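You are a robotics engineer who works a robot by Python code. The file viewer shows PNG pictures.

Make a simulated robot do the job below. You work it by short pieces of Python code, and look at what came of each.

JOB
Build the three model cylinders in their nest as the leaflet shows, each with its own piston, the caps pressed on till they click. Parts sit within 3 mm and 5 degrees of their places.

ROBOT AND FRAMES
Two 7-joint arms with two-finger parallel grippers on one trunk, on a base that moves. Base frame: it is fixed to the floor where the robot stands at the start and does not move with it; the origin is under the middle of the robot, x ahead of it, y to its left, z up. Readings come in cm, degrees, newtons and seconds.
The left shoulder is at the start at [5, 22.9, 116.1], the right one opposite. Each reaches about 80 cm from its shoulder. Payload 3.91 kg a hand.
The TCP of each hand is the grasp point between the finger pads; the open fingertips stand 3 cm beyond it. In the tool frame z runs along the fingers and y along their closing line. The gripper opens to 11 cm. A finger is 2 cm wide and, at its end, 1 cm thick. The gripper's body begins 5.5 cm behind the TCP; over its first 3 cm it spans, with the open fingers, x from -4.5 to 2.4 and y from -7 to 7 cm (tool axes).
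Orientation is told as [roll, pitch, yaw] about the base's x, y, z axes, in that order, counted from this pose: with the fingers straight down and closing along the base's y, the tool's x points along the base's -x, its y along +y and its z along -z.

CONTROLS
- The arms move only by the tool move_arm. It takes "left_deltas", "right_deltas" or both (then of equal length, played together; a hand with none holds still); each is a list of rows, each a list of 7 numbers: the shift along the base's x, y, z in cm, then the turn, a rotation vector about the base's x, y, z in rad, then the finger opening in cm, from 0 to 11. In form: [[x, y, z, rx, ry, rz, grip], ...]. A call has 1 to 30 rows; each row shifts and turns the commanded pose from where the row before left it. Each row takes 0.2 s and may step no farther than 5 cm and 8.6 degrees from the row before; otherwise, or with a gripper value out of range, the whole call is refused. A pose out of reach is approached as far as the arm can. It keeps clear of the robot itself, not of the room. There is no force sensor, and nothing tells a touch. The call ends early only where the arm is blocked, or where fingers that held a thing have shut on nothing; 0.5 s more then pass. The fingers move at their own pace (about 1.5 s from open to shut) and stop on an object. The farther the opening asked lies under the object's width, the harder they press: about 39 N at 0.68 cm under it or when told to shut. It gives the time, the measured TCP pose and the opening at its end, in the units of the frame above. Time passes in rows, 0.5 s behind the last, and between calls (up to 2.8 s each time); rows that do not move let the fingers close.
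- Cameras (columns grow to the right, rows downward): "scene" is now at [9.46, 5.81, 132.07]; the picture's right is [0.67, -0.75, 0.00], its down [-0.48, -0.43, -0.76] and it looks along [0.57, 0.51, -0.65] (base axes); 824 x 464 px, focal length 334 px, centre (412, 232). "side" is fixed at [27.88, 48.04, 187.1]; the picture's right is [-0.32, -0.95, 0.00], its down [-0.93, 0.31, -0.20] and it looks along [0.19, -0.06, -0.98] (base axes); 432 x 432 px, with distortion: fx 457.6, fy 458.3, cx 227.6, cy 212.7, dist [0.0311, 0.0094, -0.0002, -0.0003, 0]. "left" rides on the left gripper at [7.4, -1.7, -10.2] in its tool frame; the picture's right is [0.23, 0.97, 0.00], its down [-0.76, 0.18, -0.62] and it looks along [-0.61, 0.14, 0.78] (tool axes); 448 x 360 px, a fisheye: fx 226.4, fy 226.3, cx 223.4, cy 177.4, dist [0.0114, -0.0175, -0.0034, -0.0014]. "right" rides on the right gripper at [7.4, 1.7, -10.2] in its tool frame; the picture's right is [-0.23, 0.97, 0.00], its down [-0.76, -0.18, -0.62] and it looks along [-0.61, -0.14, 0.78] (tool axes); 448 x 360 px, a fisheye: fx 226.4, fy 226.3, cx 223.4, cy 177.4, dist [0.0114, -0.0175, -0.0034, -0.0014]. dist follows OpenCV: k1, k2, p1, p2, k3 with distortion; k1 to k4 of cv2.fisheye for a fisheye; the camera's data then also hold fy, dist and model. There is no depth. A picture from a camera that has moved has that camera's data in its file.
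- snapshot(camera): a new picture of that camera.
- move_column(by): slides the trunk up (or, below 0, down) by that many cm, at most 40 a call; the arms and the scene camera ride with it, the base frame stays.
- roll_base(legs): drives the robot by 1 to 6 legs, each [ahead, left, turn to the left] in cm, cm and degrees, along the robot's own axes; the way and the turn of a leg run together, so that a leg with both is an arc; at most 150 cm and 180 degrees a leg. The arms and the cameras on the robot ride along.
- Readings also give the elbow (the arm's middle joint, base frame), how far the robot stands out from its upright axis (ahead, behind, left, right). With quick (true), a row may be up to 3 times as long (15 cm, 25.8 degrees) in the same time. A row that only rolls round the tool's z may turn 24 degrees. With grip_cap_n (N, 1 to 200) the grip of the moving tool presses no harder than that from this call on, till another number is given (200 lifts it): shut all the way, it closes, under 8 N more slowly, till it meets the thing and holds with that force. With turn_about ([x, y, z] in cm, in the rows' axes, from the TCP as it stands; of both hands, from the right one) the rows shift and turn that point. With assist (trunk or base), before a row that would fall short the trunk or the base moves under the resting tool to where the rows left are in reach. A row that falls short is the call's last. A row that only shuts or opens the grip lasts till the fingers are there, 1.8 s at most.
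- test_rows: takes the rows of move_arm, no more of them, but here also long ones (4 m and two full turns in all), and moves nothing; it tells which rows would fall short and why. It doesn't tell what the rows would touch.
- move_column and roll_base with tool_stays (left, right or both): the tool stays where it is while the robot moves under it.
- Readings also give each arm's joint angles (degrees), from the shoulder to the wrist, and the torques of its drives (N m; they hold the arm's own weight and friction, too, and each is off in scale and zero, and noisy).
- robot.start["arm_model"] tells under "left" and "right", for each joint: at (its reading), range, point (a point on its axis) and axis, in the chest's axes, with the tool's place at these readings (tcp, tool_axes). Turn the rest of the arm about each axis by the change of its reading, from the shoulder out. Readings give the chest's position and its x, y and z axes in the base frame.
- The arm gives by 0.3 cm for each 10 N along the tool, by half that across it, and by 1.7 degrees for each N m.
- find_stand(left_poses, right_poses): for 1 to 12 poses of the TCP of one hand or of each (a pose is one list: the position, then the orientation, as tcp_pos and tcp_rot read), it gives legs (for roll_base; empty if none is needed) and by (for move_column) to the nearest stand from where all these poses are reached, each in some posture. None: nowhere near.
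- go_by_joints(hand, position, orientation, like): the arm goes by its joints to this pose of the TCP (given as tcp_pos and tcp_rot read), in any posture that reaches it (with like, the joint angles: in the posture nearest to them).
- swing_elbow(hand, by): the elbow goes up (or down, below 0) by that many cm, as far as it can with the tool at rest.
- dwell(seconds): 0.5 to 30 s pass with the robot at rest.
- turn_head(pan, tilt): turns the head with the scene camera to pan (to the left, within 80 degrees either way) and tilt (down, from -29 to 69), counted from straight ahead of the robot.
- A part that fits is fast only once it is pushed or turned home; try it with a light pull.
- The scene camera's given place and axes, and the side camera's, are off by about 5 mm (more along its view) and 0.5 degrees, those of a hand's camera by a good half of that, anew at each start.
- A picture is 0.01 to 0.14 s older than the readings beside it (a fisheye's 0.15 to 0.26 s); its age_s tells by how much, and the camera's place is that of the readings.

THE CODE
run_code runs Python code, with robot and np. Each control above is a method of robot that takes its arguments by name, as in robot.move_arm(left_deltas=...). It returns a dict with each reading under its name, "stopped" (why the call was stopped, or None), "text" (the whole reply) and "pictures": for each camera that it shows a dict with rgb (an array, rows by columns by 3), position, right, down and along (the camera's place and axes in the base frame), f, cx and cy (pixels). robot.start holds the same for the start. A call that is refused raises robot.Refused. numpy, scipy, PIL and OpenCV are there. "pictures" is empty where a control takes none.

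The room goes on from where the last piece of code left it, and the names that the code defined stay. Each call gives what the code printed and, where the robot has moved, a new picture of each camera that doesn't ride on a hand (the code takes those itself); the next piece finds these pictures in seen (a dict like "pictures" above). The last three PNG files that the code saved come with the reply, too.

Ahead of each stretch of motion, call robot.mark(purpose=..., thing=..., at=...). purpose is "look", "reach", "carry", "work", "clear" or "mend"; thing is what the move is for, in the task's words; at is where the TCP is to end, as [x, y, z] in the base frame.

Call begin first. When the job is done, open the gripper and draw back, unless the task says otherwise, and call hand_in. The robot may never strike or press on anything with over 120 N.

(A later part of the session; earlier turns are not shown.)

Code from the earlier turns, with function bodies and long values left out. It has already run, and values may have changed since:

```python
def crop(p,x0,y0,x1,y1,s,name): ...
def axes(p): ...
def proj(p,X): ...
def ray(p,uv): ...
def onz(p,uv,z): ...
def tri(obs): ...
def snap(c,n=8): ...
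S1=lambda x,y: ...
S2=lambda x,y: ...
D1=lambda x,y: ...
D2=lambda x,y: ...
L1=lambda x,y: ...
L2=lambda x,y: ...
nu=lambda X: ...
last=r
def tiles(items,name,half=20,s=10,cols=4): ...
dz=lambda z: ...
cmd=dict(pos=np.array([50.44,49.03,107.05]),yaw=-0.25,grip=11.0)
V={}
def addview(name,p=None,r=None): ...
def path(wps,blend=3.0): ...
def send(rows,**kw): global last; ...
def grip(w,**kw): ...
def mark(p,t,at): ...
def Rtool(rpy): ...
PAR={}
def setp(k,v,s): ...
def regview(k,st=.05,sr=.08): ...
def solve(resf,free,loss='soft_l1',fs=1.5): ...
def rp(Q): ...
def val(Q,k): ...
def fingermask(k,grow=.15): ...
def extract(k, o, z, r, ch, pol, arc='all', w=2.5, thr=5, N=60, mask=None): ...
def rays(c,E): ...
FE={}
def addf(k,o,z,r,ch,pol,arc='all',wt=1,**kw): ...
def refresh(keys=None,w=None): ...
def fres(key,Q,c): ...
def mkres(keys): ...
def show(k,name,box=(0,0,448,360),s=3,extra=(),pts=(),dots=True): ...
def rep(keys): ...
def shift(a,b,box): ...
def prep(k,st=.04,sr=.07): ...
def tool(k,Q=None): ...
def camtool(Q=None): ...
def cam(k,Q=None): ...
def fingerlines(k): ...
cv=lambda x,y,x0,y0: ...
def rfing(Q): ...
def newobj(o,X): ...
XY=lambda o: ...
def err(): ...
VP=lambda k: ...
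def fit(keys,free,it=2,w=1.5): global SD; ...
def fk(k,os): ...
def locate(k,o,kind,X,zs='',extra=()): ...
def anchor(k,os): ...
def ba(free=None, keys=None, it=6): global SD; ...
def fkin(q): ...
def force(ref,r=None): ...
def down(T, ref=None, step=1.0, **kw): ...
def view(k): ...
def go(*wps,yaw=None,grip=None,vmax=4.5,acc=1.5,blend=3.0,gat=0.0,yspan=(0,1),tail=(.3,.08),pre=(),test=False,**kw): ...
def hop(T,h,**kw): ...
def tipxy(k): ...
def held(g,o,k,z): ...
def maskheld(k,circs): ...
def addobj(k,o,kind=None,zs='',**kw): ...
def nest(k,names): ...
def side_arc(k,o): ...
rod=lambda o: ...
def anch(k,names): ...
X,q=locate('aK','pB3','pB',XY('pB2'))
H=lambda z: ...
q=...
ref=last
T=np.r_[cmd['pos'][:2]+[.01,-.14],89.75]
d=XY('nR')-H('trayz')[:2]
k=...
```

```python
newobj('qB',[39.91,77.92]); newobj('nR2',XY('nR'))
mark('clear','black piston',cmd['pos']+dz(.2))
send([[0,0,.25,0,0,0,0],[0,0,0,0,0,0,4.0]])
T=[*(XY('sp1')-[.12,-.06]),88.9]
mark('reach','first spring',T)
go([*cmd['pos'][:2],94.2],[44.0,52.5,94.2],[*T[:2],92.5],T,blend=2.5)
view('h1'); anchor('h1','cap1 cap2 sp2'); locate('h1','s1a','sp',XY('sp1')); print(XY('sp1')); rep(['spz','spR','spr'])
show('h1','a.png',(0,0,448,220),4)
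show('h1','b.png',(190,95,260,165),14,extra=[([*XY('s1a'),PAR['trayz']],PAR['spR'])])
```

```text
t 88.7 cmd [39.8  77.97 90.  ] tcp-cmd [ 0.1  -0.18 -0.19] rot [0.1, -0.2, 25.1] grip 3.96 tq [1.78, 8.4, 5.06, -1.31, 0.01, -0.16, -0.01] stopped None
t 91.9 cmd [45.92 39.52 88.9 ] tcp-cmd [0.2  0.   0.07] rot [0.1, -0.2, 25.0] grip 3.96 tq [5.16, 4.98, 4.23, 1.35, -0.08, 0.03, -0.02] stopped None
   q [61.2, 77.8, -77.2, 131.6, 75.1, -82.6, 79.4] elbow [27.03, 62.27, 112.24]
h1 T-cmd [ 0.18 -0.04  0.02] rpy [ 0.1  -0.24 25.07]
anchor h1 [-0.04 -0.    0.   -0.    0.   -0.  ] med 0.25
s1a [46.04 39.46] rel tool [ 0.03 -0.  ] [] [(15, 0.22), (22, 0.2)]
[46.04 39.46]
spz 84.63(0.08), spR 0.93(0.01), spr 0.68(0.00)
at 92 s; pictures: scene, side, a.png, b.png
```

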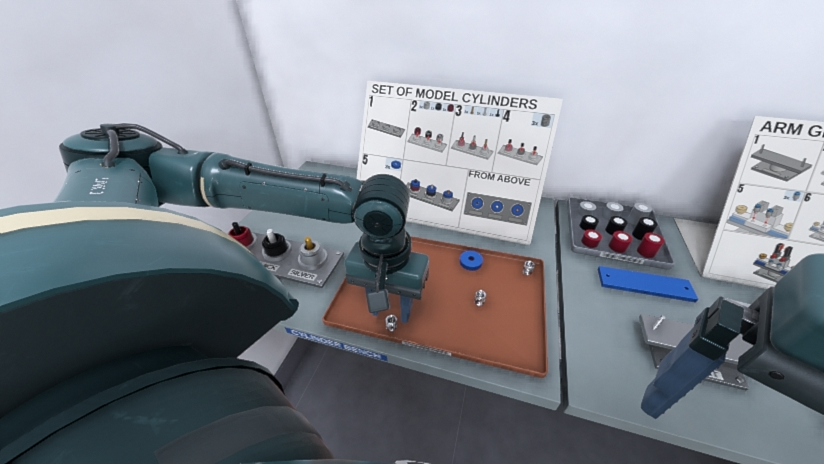

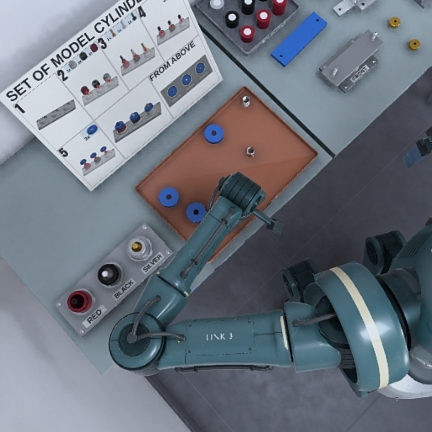

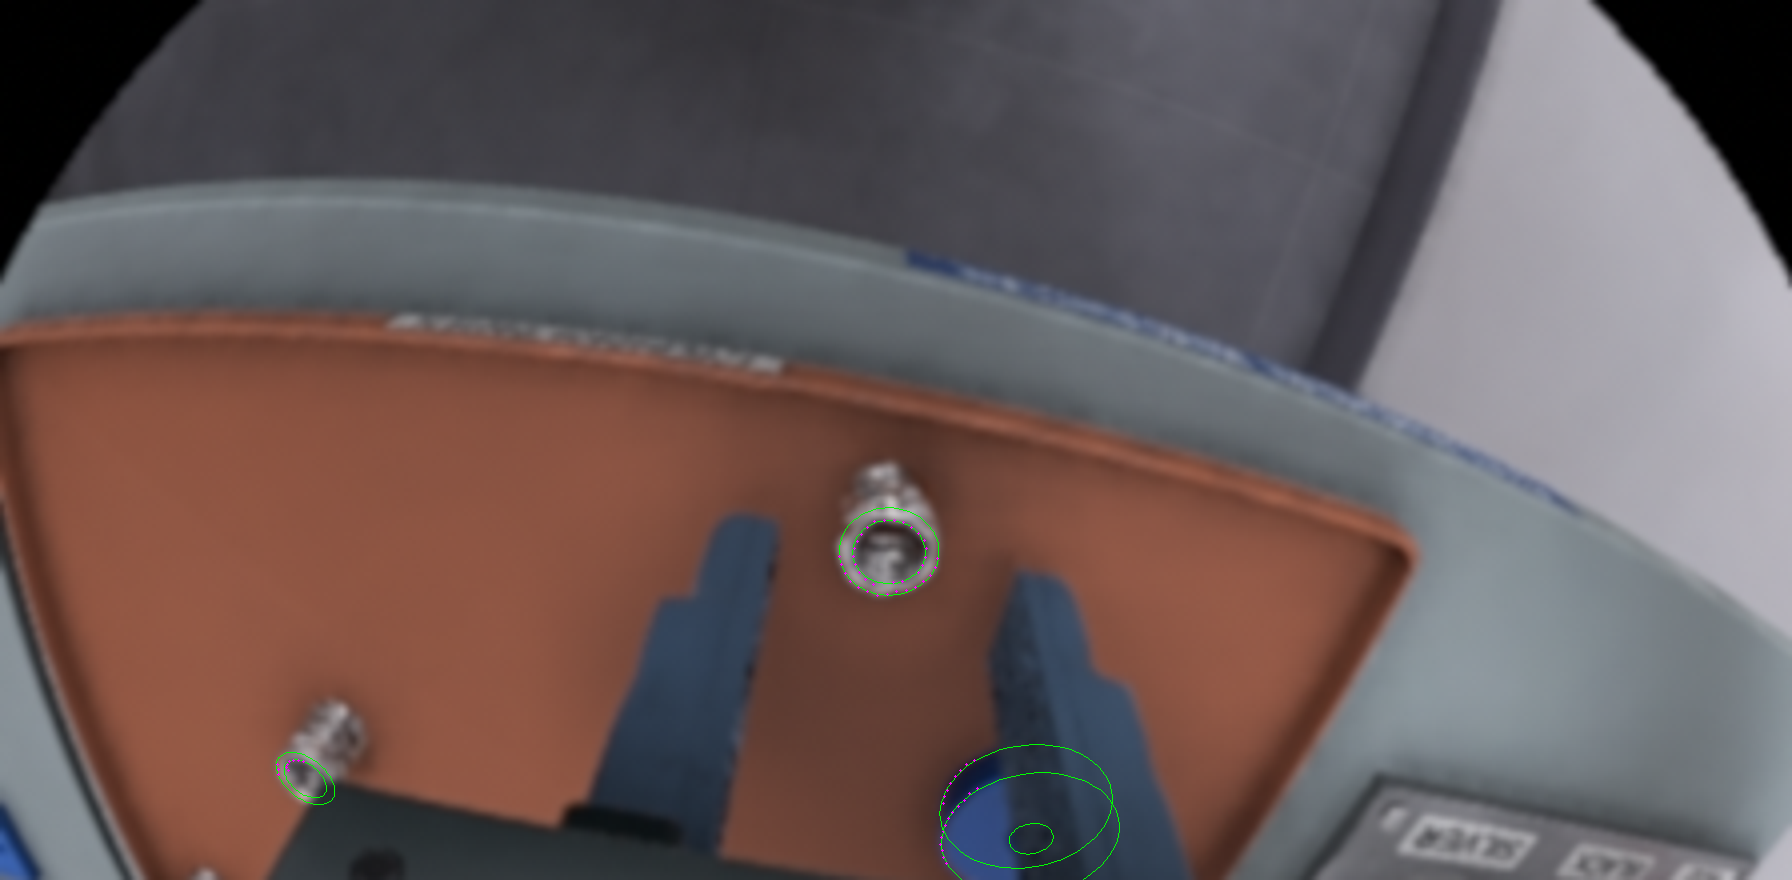

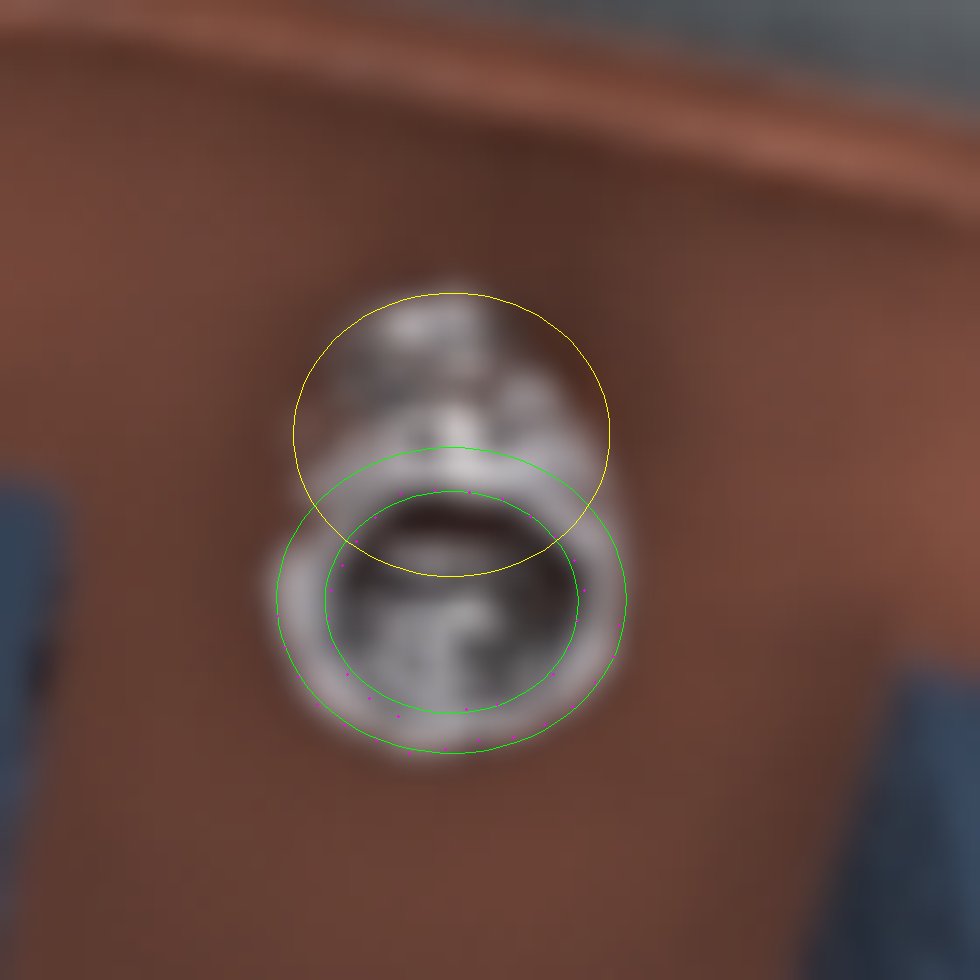

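```python
d=XY('s1a')-tipxy('h1'); print(d)
T=[*(cmd['pos'][:2]+d+[.04,0]),86.6]
mark('reach','first spring',T); ref=last
cmd['grip']=3.4
down(T,ref)
view('a1'); assert np.abs(err()).max()<.4
X,q=locate('a1','s1b','sp',XY('s1a'))
assert np.linalg.norm(X-XY('s1a'))<.25 and sum(v[0] for v in q.values())>25
grip(0,grip_cap_n=15)
view('g1'); V['g1']['mask']=fingermask('g1',.02); locate('g1','s1c','sp',XY('s1b'))
show('g1','b.png',(185,105,260,180),13,extra=[([*XY('s1c'),PAR['trayz']],PAR['spR'])])
```

```text
[-0.03  0.01]
t 92.9 cmd [45.92 39.52 86.6 ] tcp-cmd [ 0.16 -0.14  0.01] rot [0.1, -0.2, 25.0] grip 3.35 tq [5.28, 5.16, 4.11, 1.69, -0.09, 0.03, -0.07] stopped None
   F [ 0.11  0.05 -0.25]
a1 T-cmd [ 0.16 -0.13 -0.1 ] rpy [ 0.1  -0.23 25.05]
s1b [46.11 39.43] rel tool [-0.04  0.01] [] [(15, 0.21), (20, 0.21)]
t 94.3 cmd [45.92 39.52 86.6 ] tcp-cmd [ 0.04 -0.   -0.07] rot [0.1, -0.3, 25.1] grip 1.75 tq [5.83, 5.27, 4.13, 1.88, 0.0, 0.01, 0.02] stopped None
g1 T-cmd [ 0.08 -0.01 -0.08] rpy [ 0.09 -0.31 25.11]
s1c [46.09 39.53] rel tool [-0.07 -0.02] [] [(7, 0.21), (19, 0.2)]
at 94 s; pictures: scene, side, b.png
```

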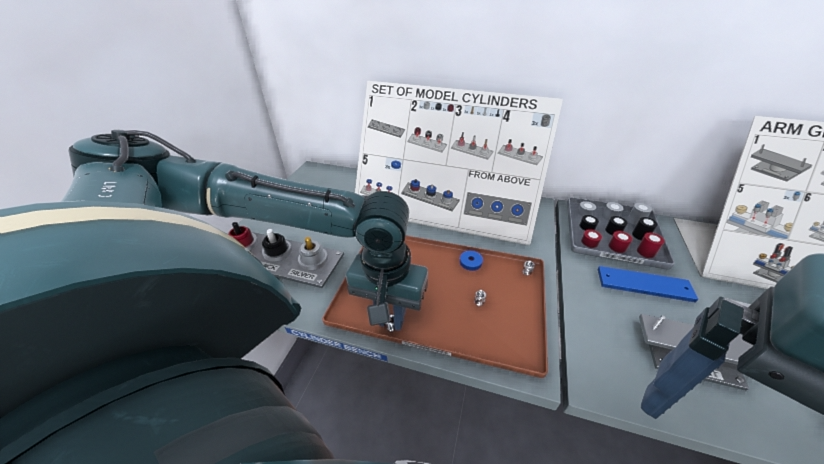

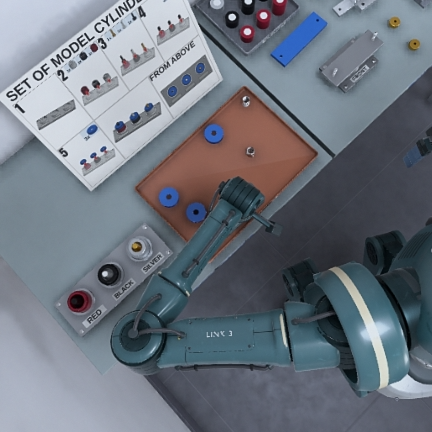

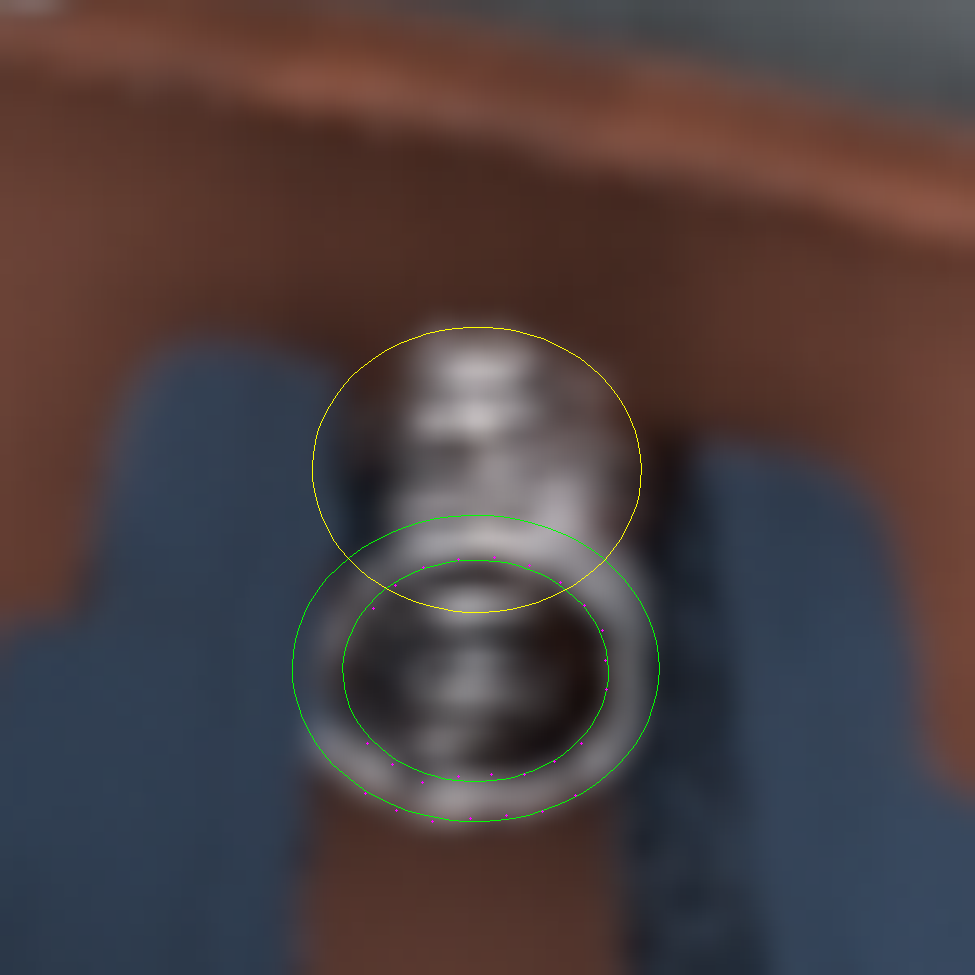

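```python
T=[*(XY('qG')-[.19,-.02]),93.7]
mark('carry','first spring',T)
go([*cmd['pos'][:2],91],[T[0]-.2,T[1]-7,95.4],[*T[:2],95.4],T,blend=3.0)
k='o1'; view(k); H=lambda z:held('g1','s1c',k,z)
maskheld(k,[(H('trayz'),H('spz'),1.05),rod('qG'),rod('qW'),rod('qB')])
nest(k,'nS2 nR2 qB qW ringB ringR ringS cap1 cap2')
ba(it=4); refresh(w=1.5); ba(it=3); rep(['nR2x','nR2y','qBx','qBy','qWx','qWy','nS2x','nS2y','qGx','qGy','btzN','ptzN','spz'])
d=XY('qG')-H('trayz')[:2]; print('d',d,H('trayz'),'T-cmd',tool(k)[0]-cmd['pos'])
show(k,'a.png',(0,0,448,220),4)
show(k,'b.png',(180,90,270,180),11,extra=[(H('spz'),.9),(H('trayz'),.9),([*XY('qG'),PAR['ptzN']],.58)])
```

```text
t 96.9 cmd [46.81 62.55 93.7 ] tcp-cmd [-0.01  0.1  -0.11] rot [0.1, -0.2, 25.1] grip 1.75 tq [3.73, 7.05, 5.23, 0.34, 0.0, 0.06, 0.1] stopped None
   q [60.8, 99.0, -71.0, 103.9, 91.8, -79.3, 30.8] elbow [17.12, 63.55, 118.19]
o1 T-cmd [ 0.    0.1  -0.11] rpy [ 0.09 -0.23 25.04]
med res px 0.193
med res px 0.194
nR2x 39.91(0.04), nR2y 77.98(0.05), qBx 39.95(0.05), qBy 77.91(0.07), qWx 43.34(0.04), qWy 70.32(0.03), nS2x 46.99(0.04), nS2y 62.55(0.03), qGx 46.95(0.04), qGy 62.58(0.04), btzN 86.48(0.07), ptzN 88.55(0.07), spz 84.59(0.07)
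d [ 0.   -0.02] [46.95 62.59 89.73] T-cmd [0.06 0.03 0.01]
at 97 s; pictures: scene, side, a.png, b.png
```

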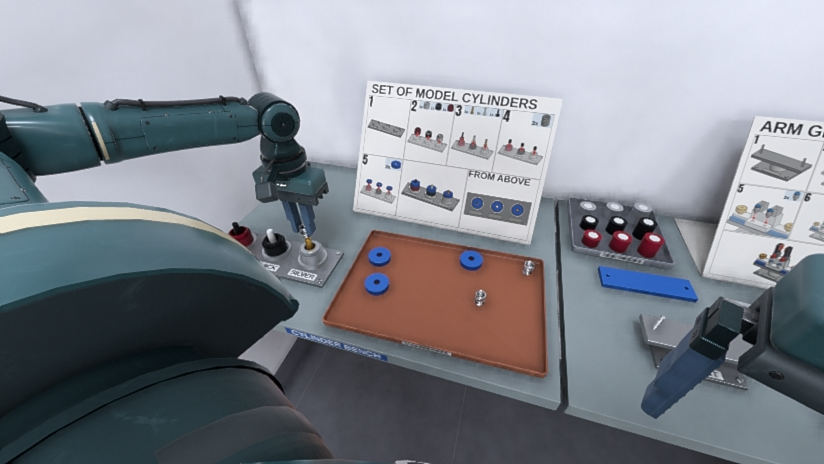

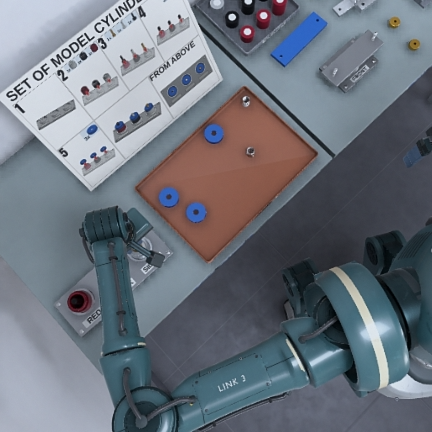

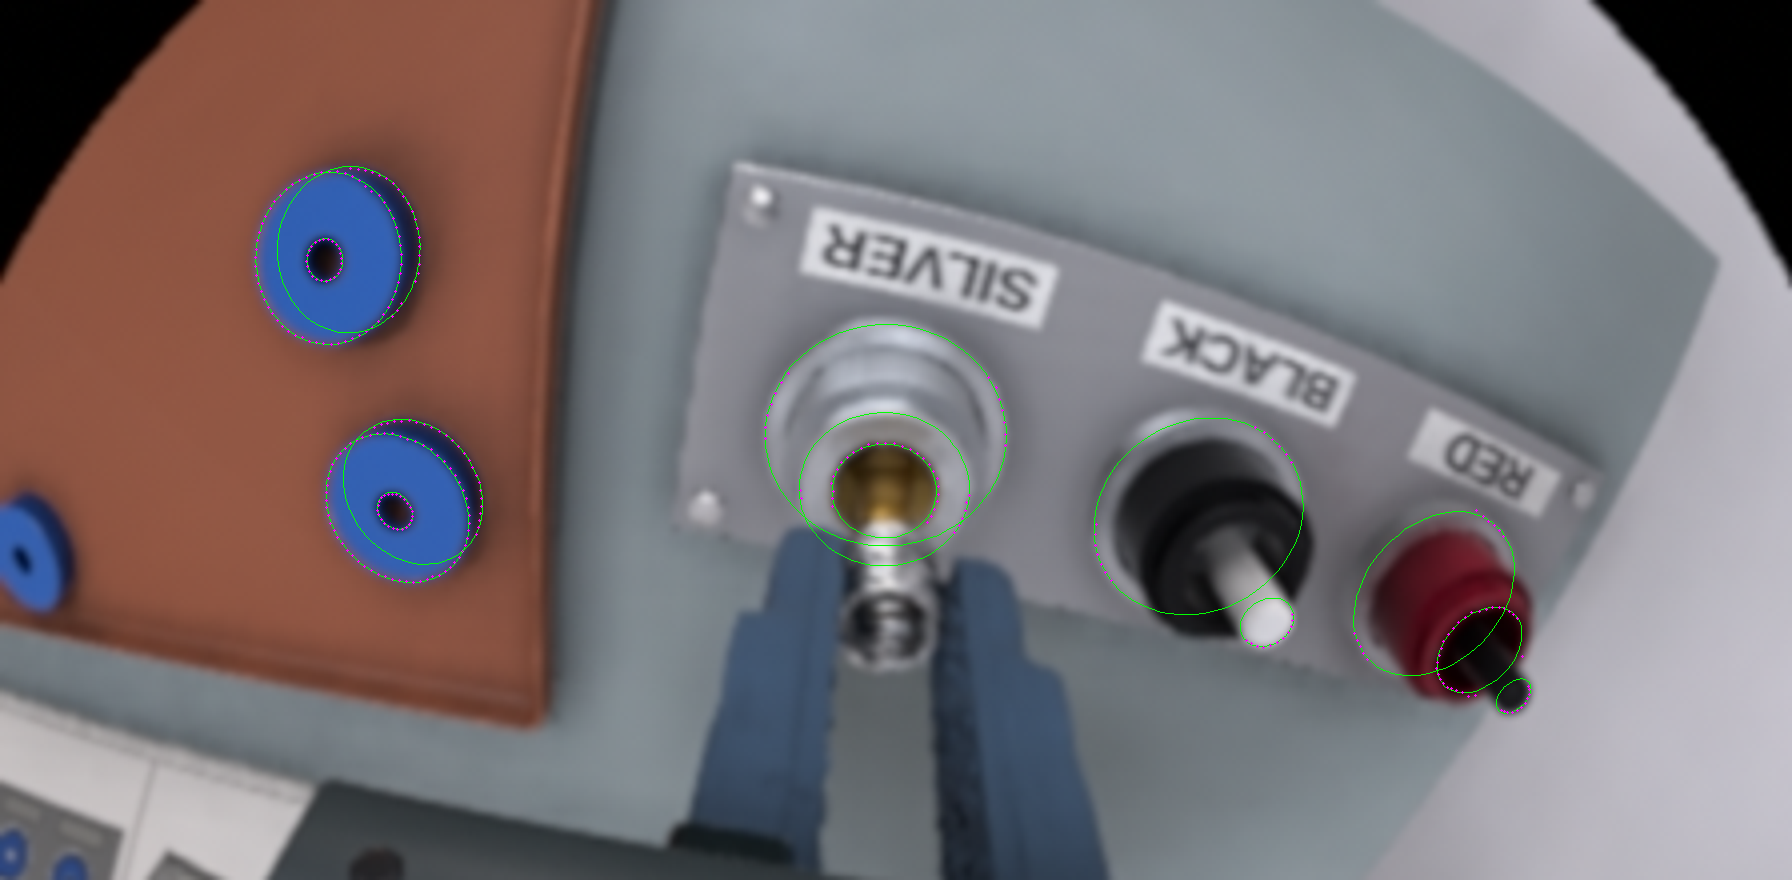

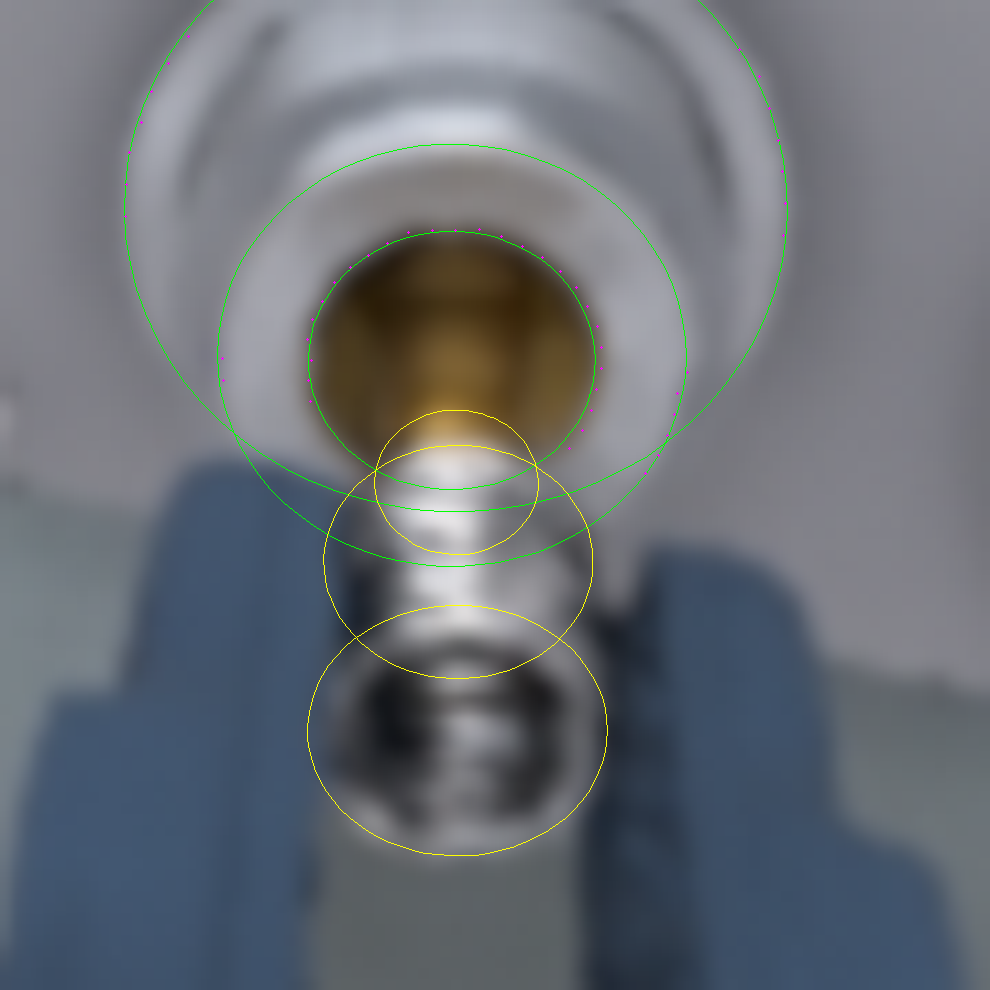

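```python
ref=last
T=np.r_[cmd['pos'][:2]+[.04,-.02],89.82]
mark('carry','first spring',T)
down([*T[:2],92.1],ref,step=.7)
k='i1'; view(k); maskheld(k,[(H('trayz'),H('spz'),1.05),rod('qG'),rod('qW'),rod('qB')]); anch(k,'nS2 nR2 qW ringB ringR ringS cap1 cap2'); d=XY('qG')-H('trayz')[:2]; print(H('trayz'),d)
if err()[2]<.15 and force(ref)[2]<3.5:
    T[:2]+=np.clip(.6*d,-.06,.06)-[.05,.02]
    down(T,ref,step=1.0)
    k='s1'; view(k); maskheld(k,[(H('trayz'),H('spz'),1.05),rod('qG'),rod('qW'),rod('qB')]); anch(k,'nR2 qW ringB ringR ringS cap1 cap2'); print(H('trayz'))
show(k,'b.png',(170,80,280,190),9,extra=[(H('spz'),.9),([*XY('nS2'),PAR['btzN']],PAR['bSr']),([*XY('qG'),PAR['ptzN']],.58)])
```

```text
t 98.0 cmd [46.85 62.53 92.1 ] tcp-cmd [ 0.13  0.04 -0.04] rot [0.1, -0.3, 25.1] grip 1.75 tq [3.33, 7.57, 4.91, 0.19, -0.03, 0.0, 0.09] stopped None
   F [ 0.35 -0.29  0.62]
i1 T-cmd [ 0.09 -0.   -0.03] rpy [ 0.13 -0.3  25.09]
   tool-cmd [ 0.15 -0.01 -0.04]
[47.09 62.54 88.08] [-0.13  0.04]
t 99.2 cmd [46.74 62.53 89.82] tcp-cmd [ 0.24 -0.22 -0.06] rot [0.1, -0.3, 25.1] grip 1.75 tq [3.69, 7.03, 5.28, -0.09, -0.02, -0.19, 0.0] stopped None
   F [ 1.   -0.29 -0.88]
s1 T-cmd [ 0.13 -0.13 -0.07] rpy [ 0.13 -0.31 25.11]
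   tool-cmd [ 0.08 -0.08 -0.07]
[46.91 62.47 85.77]
at 99 s; pictures: scene, side, b.png
```

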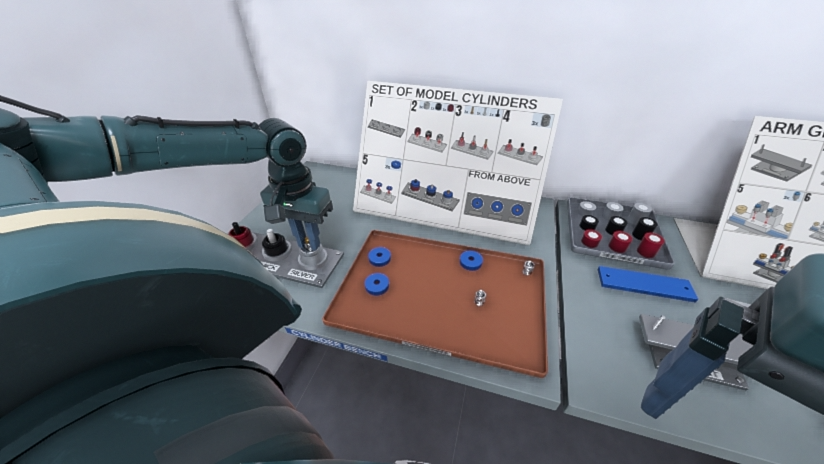

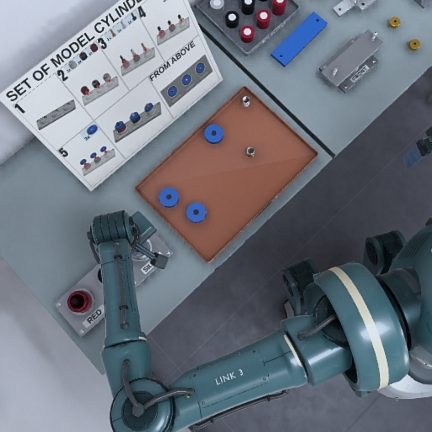

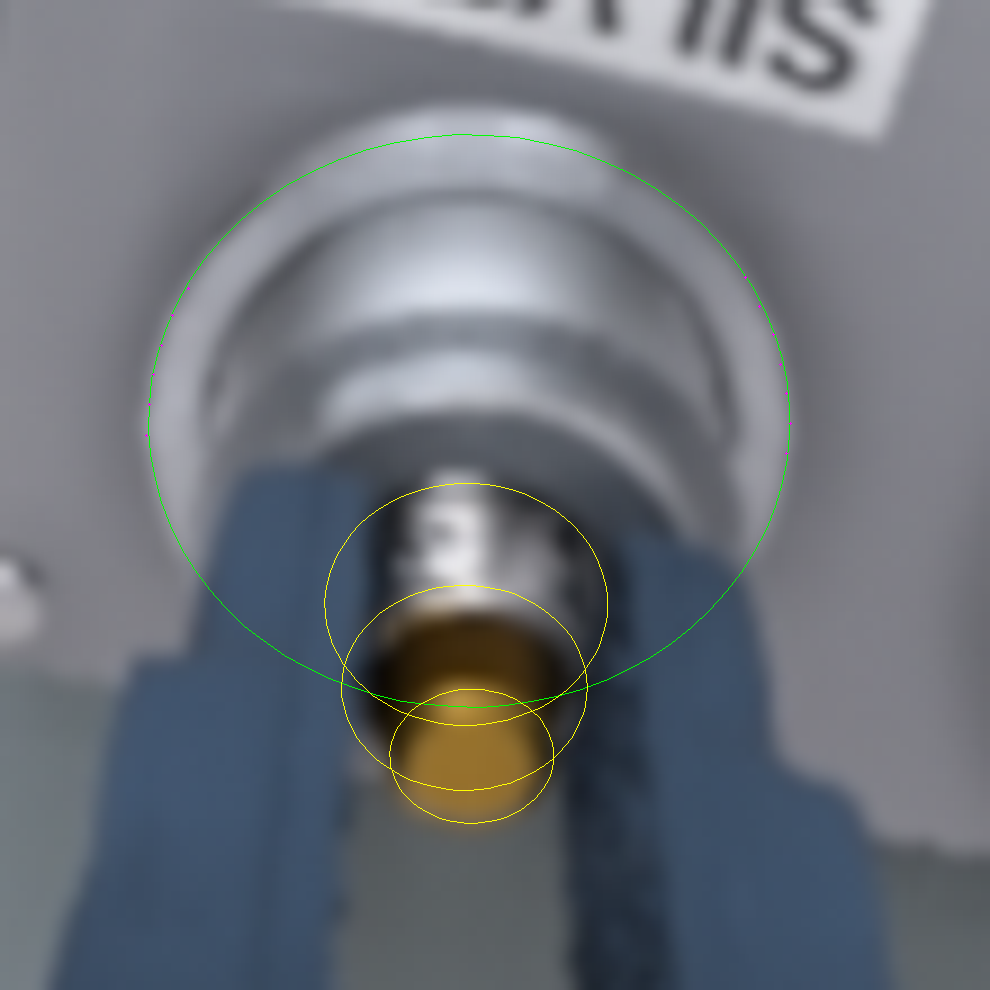

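```python
mark('clear','first spring',cmd['pos'])
grip(4.0)
k='r1'; view(k); show(k,'c.png',(170,80,280,190),9)
T=[*(XY('sp2')-[.15,-.02]),88.9]
mark('reach','second spring',T)
go([*cmd['pos'][:2],94.4],[*T[:2],92.3],T,blend=2.5)
view('h2'); anchor('h2','cap1 cap2 sp3 cap3'); locate('h2','s2a','sp',XY('sp2')); print(XY('sp2'))
show('h2','a.png',(0,0,448,220),4)
show('h2','b.png',(190,95,260,165),14,extra=[([*XY('s2a'),PAR['trayz']],PAR['spR'])])
```

```text
t 100.0 cmd [46.74 62.53 89.82] tcp-cmd [ 0.24 -0.21 -0.16] rot [0.1, -0.3, 25.1] grip 3.95 tq [3.89, 8.01, 5.17, 0.2, -0.03, -0.06, 0.0] stopped None
r1 T-cmd [ 0.13 -0.17 -0.14] rpy [ 0.11 -0.26 25.09]
t 103.1 cmd [60.16 31.03 88.9 ] tcp-cmd [ 0.2 -0.1 -0.1] rot [0.1, -0.3, 25.1] grip 3.95 tq [10.46, 2.33, 5.12, 1.42, -0.05, 0.02, -0.05] stopped None
   q [68.8, 47.0, -76.9, 101.7, 75.3, -90.3, 78.4] elbow [40.71, 53.72, 108.0]
h2 T-cmd [ 0.15 -0.07 -0.03] rpy [ 0.15 -0.27 25.11]
anchor h2 [-0.07 -0.03  0.07 -0.02  0.03 -0.02] med 0.22
s2a [60.34 30.99] rel tool [-0.11  0.  ] [] [(15, 0.12), (23, 0.3)]
[60.31 31.01]
at 103 s; pictures: scene, side, c.png, a.png, b.png
```

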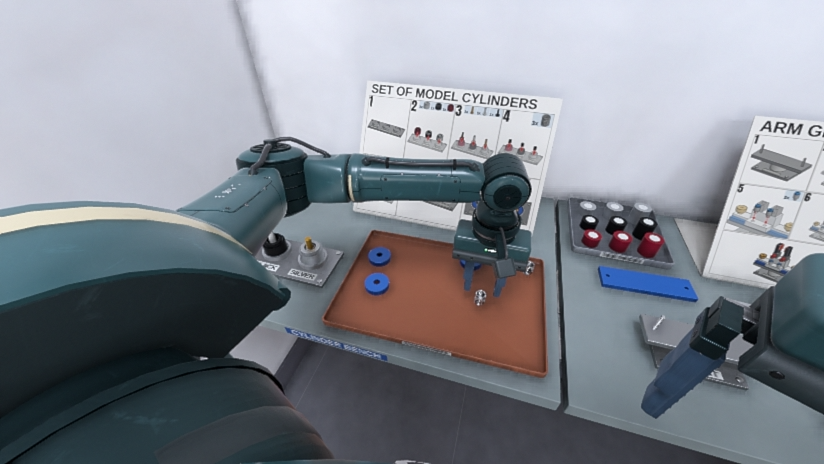

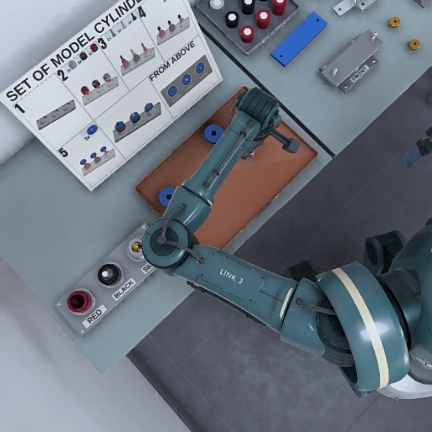

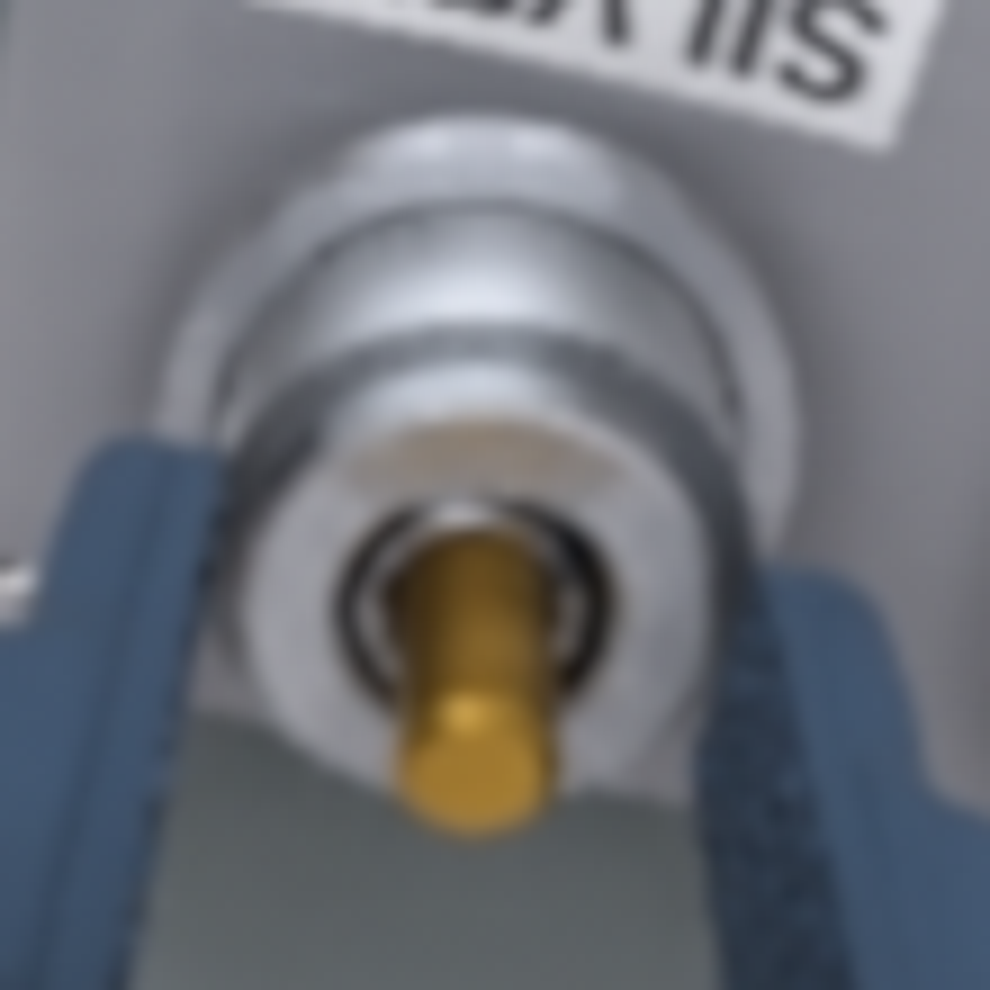

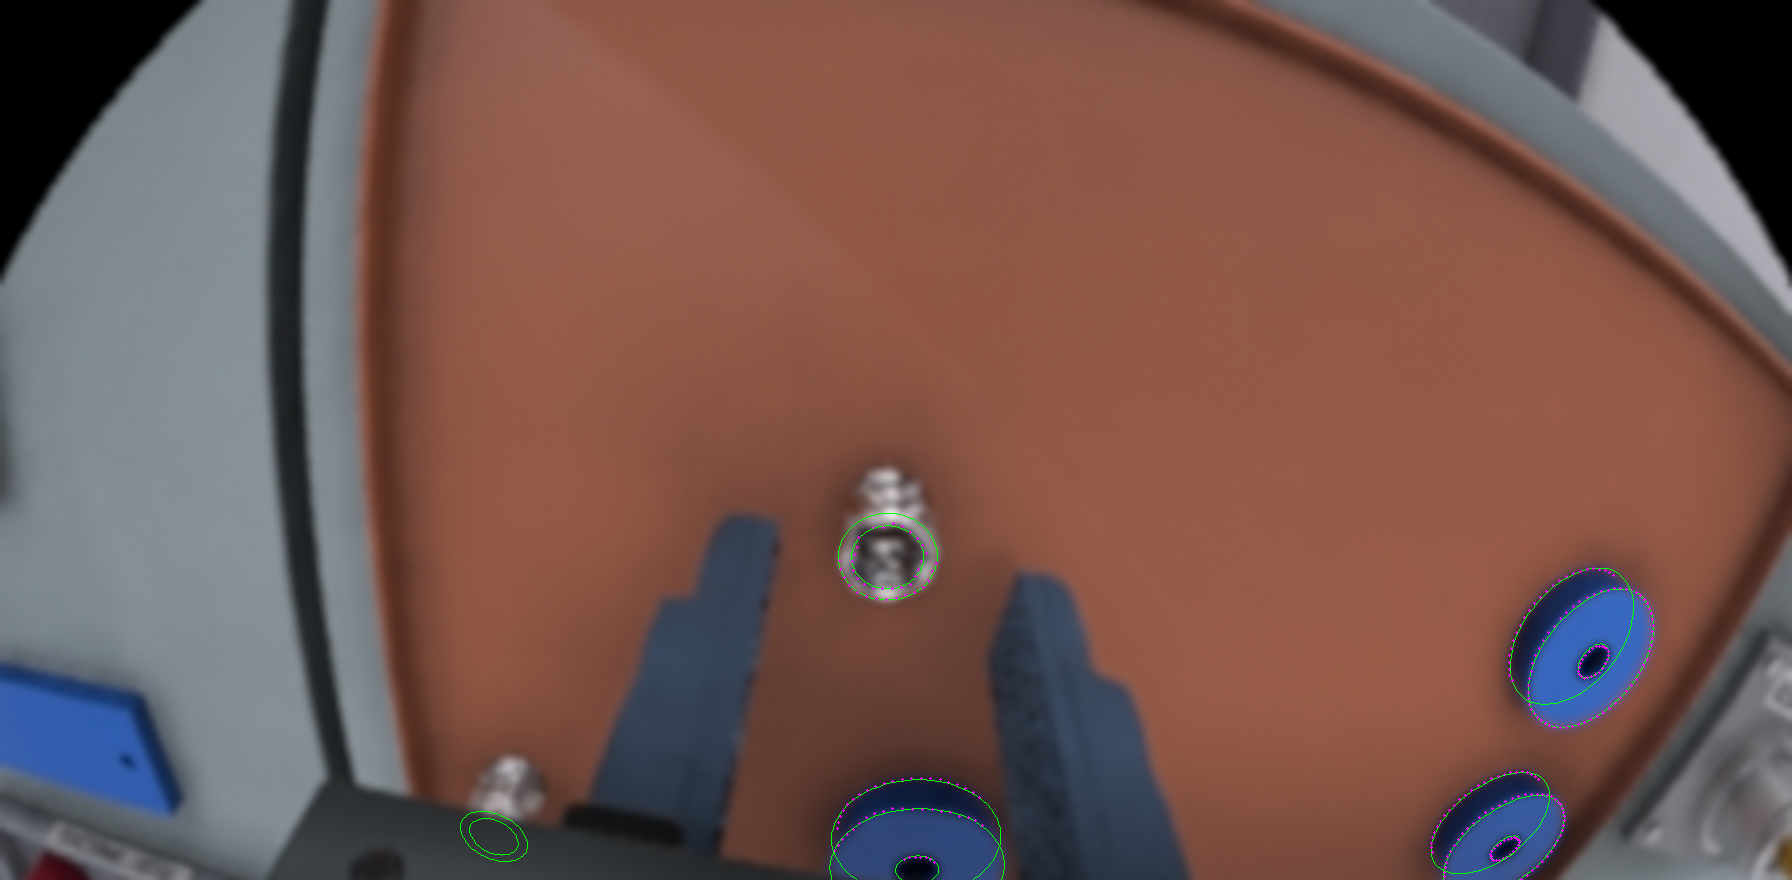

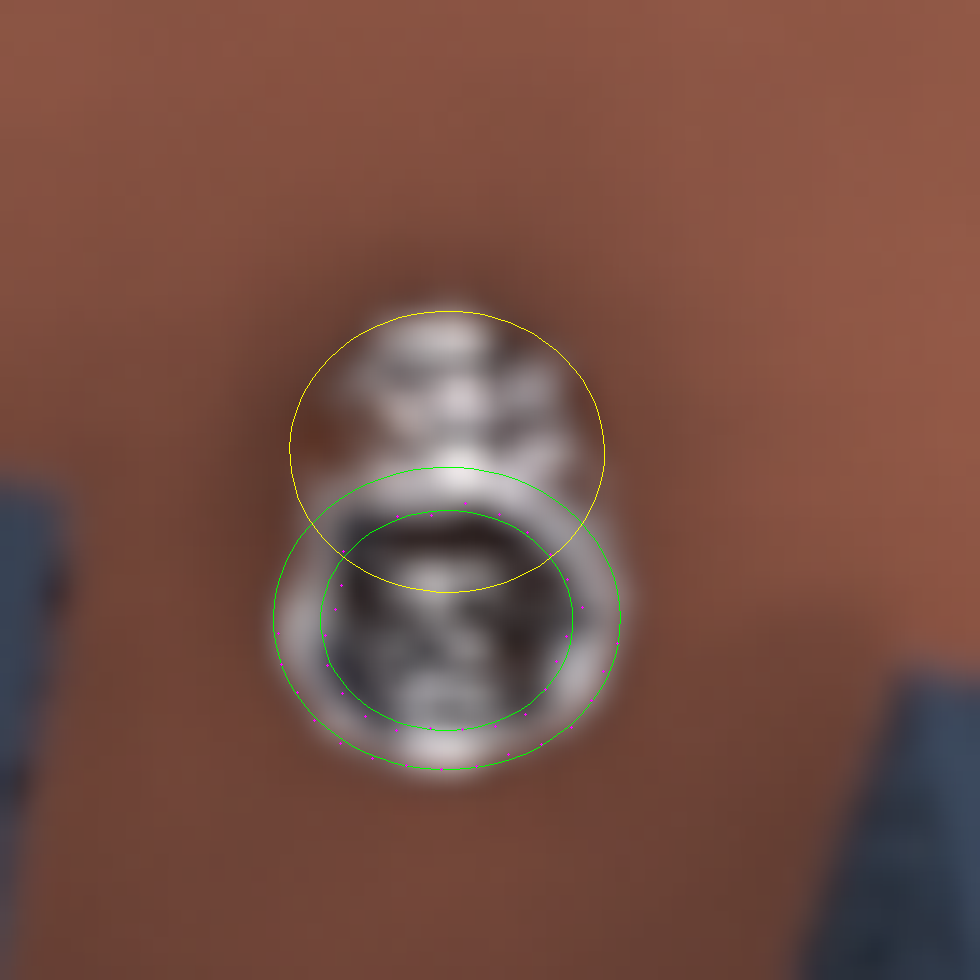

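```python
newobj('nS3',XY('nS2')); newobj('qG2',XY('qG'))
k='r1'; maskheld(k,[rod('qG'),rod('qW'),rod('qB')]); nest(k,'nS3 qG2 nR2 qW qB ringB ringR ringS cap1 cap2')
d=XY('s2a')-tipxy('h2'); print(d)
T=[*(cmd['pos'][:2]+d),86.6]
mark('reach','second spring',T); ref=last
cmd['grip']=3.4
down(T,ref)
view('a2'); assert np.abs(err()).max()<.4
anchor('a2','cap1 cap2 cap3')
X,q=locate('a2','s2b','sp',XY('s2a'))
assert np.linalg.norm(X-XY('s2a'))<.25 and sum(v[0] for v in q.values())>25
grip(0)
view('g2'); anchor('g2','cap1 cap2'); V['g2']['mask']=fingermask('g2',.02); locate('g2','s2c','sp',XY('s2b'))
show('g2','c.png',(185,105,260,180),13,extra=[([*XY('s2c'),PAR['trayz']],PAR['spR'])])
assert 1.6<last['left_grip_width']<1.9
T=[*(XY('qW')-[.15,-.03]),93.7]
mark('carry','second spring',T)
go([*cmd['pos'][:2],91.5],[48.5,58.5,95.4],[*T[:2],95.6],T,blend=3.0)
k='o2'; view(k); H=lambda z:held('g2','s2c',k,z)
maskheld(k,[(H('trayz'),H('spz'),1.05),rod('qG'),rod('qW'),rod('qB')])
nest(k,'nS3 nR2 qB qG2 ringB ringR ringS cap1 cap2')
ba(it=4); refresh(w=1.5); ba(it=3); rep(['nR2x','nR2y','qBx','qBy','qWx','qWy','nS3x','nS3y','qG2x','qG2y','btzN','ptzN','spz'])
d=XY('qW')-H('trayz')[:2]; print('d',d,H('trayz'),'T-cmd',tool(k)[0]-cmd['pos'])
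show(k,'a.png',(0,0,448,220),4)
show(k,'b.png',(180,90,270,180),11,extra=[(H('spz'),.9),(H('trayz'),.9),([*XY('qW'),PAR['ptzN']],.58)])
```

```text
[0.09 0.07]
t 104.0 cmd [60.24 31.1  86.6 ] tcp-cmd [ 0.11 -0.26 -0.04] rot [0.1, -0.2, 25.1] grip 3.53 tq [10.62, 2.28, 4.82, 1.7, 0.0, -0.02, -0.02] stopped None
   F [0.37 0.05 0.05]
a2 T-cmd [ 0.05 -0.18 -0.06] rpy [ 0.15 -0.21 25.06]
anchor a2 [ 0.05  0.07 -0.03 -0.07 -0.02 -0.04] med 0.27
s2b [60.3  31.06] rel tool [0.01 0.09] [] [(15, 0.19), (23, 0.3)]
t 105.6 cmd [60.24 31.1  86.6 ] tcp-cmd [ 0.1  -0.26 -0.05] rot [0.1, -0.2, 25.1] grip 1.8 tq [11.03, 2.6, 5.19, 1.67, 0.06, -0.04, 0.02] stopped None
g2 T-cmd [ 0.04 -0.18 -0.07] rpy [ 0.14 -0.21 25.06]
anchor g2 [ 0.07  0.03 -0.11 -0.06 -0.02 -0.05] med 0.22
s2c [60.34 30.93] rel tool [ 0.03 -0.02] [] [(8, 0.21), (20, 0.34)]
t 108.9 cmd [43.19 70.35 93.7 ] tcp-cmd [ 0.14 -0.17 -0.02] rot [0.1, -0.2, 25.1] grip 1.77 tq [1.8, 6.54, 4.95, -0.21, -0.08, -0.05, 0.07] stopped None
   q [65.0, 103.9, -77.6, 93.5, 95.1, -77.7, 15.0] elbow [14.73, 63.06, 119.09]
o2 T-cmd [ 0.07 -0.12 -0.07] rpy [ 0.15 -0.19 25.09]
med res px 0.188
med res px 0.193
nR2x 39.92(0.04), nR2y 77.96(0.04), qBx 39.94(0.05), qBy 77.90(0.05), qWx 43.34(0.04), qWy 70.32(0.03), nS3x 46.98(0.04), nS3y 62.52(0.03), qG2x 46.95(0.04), qG2y 62.52(0.03), btzN 86.49(0.07), ptzN 88.56(0.07), spz 84.59(0.07)
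d [0.08 0.03] [43.25 70.29 89.98] T-cmd [ 0.07 -0.04  0.19]
at 109 s; pictures: scene, side, c.png, a.png, b.png
```

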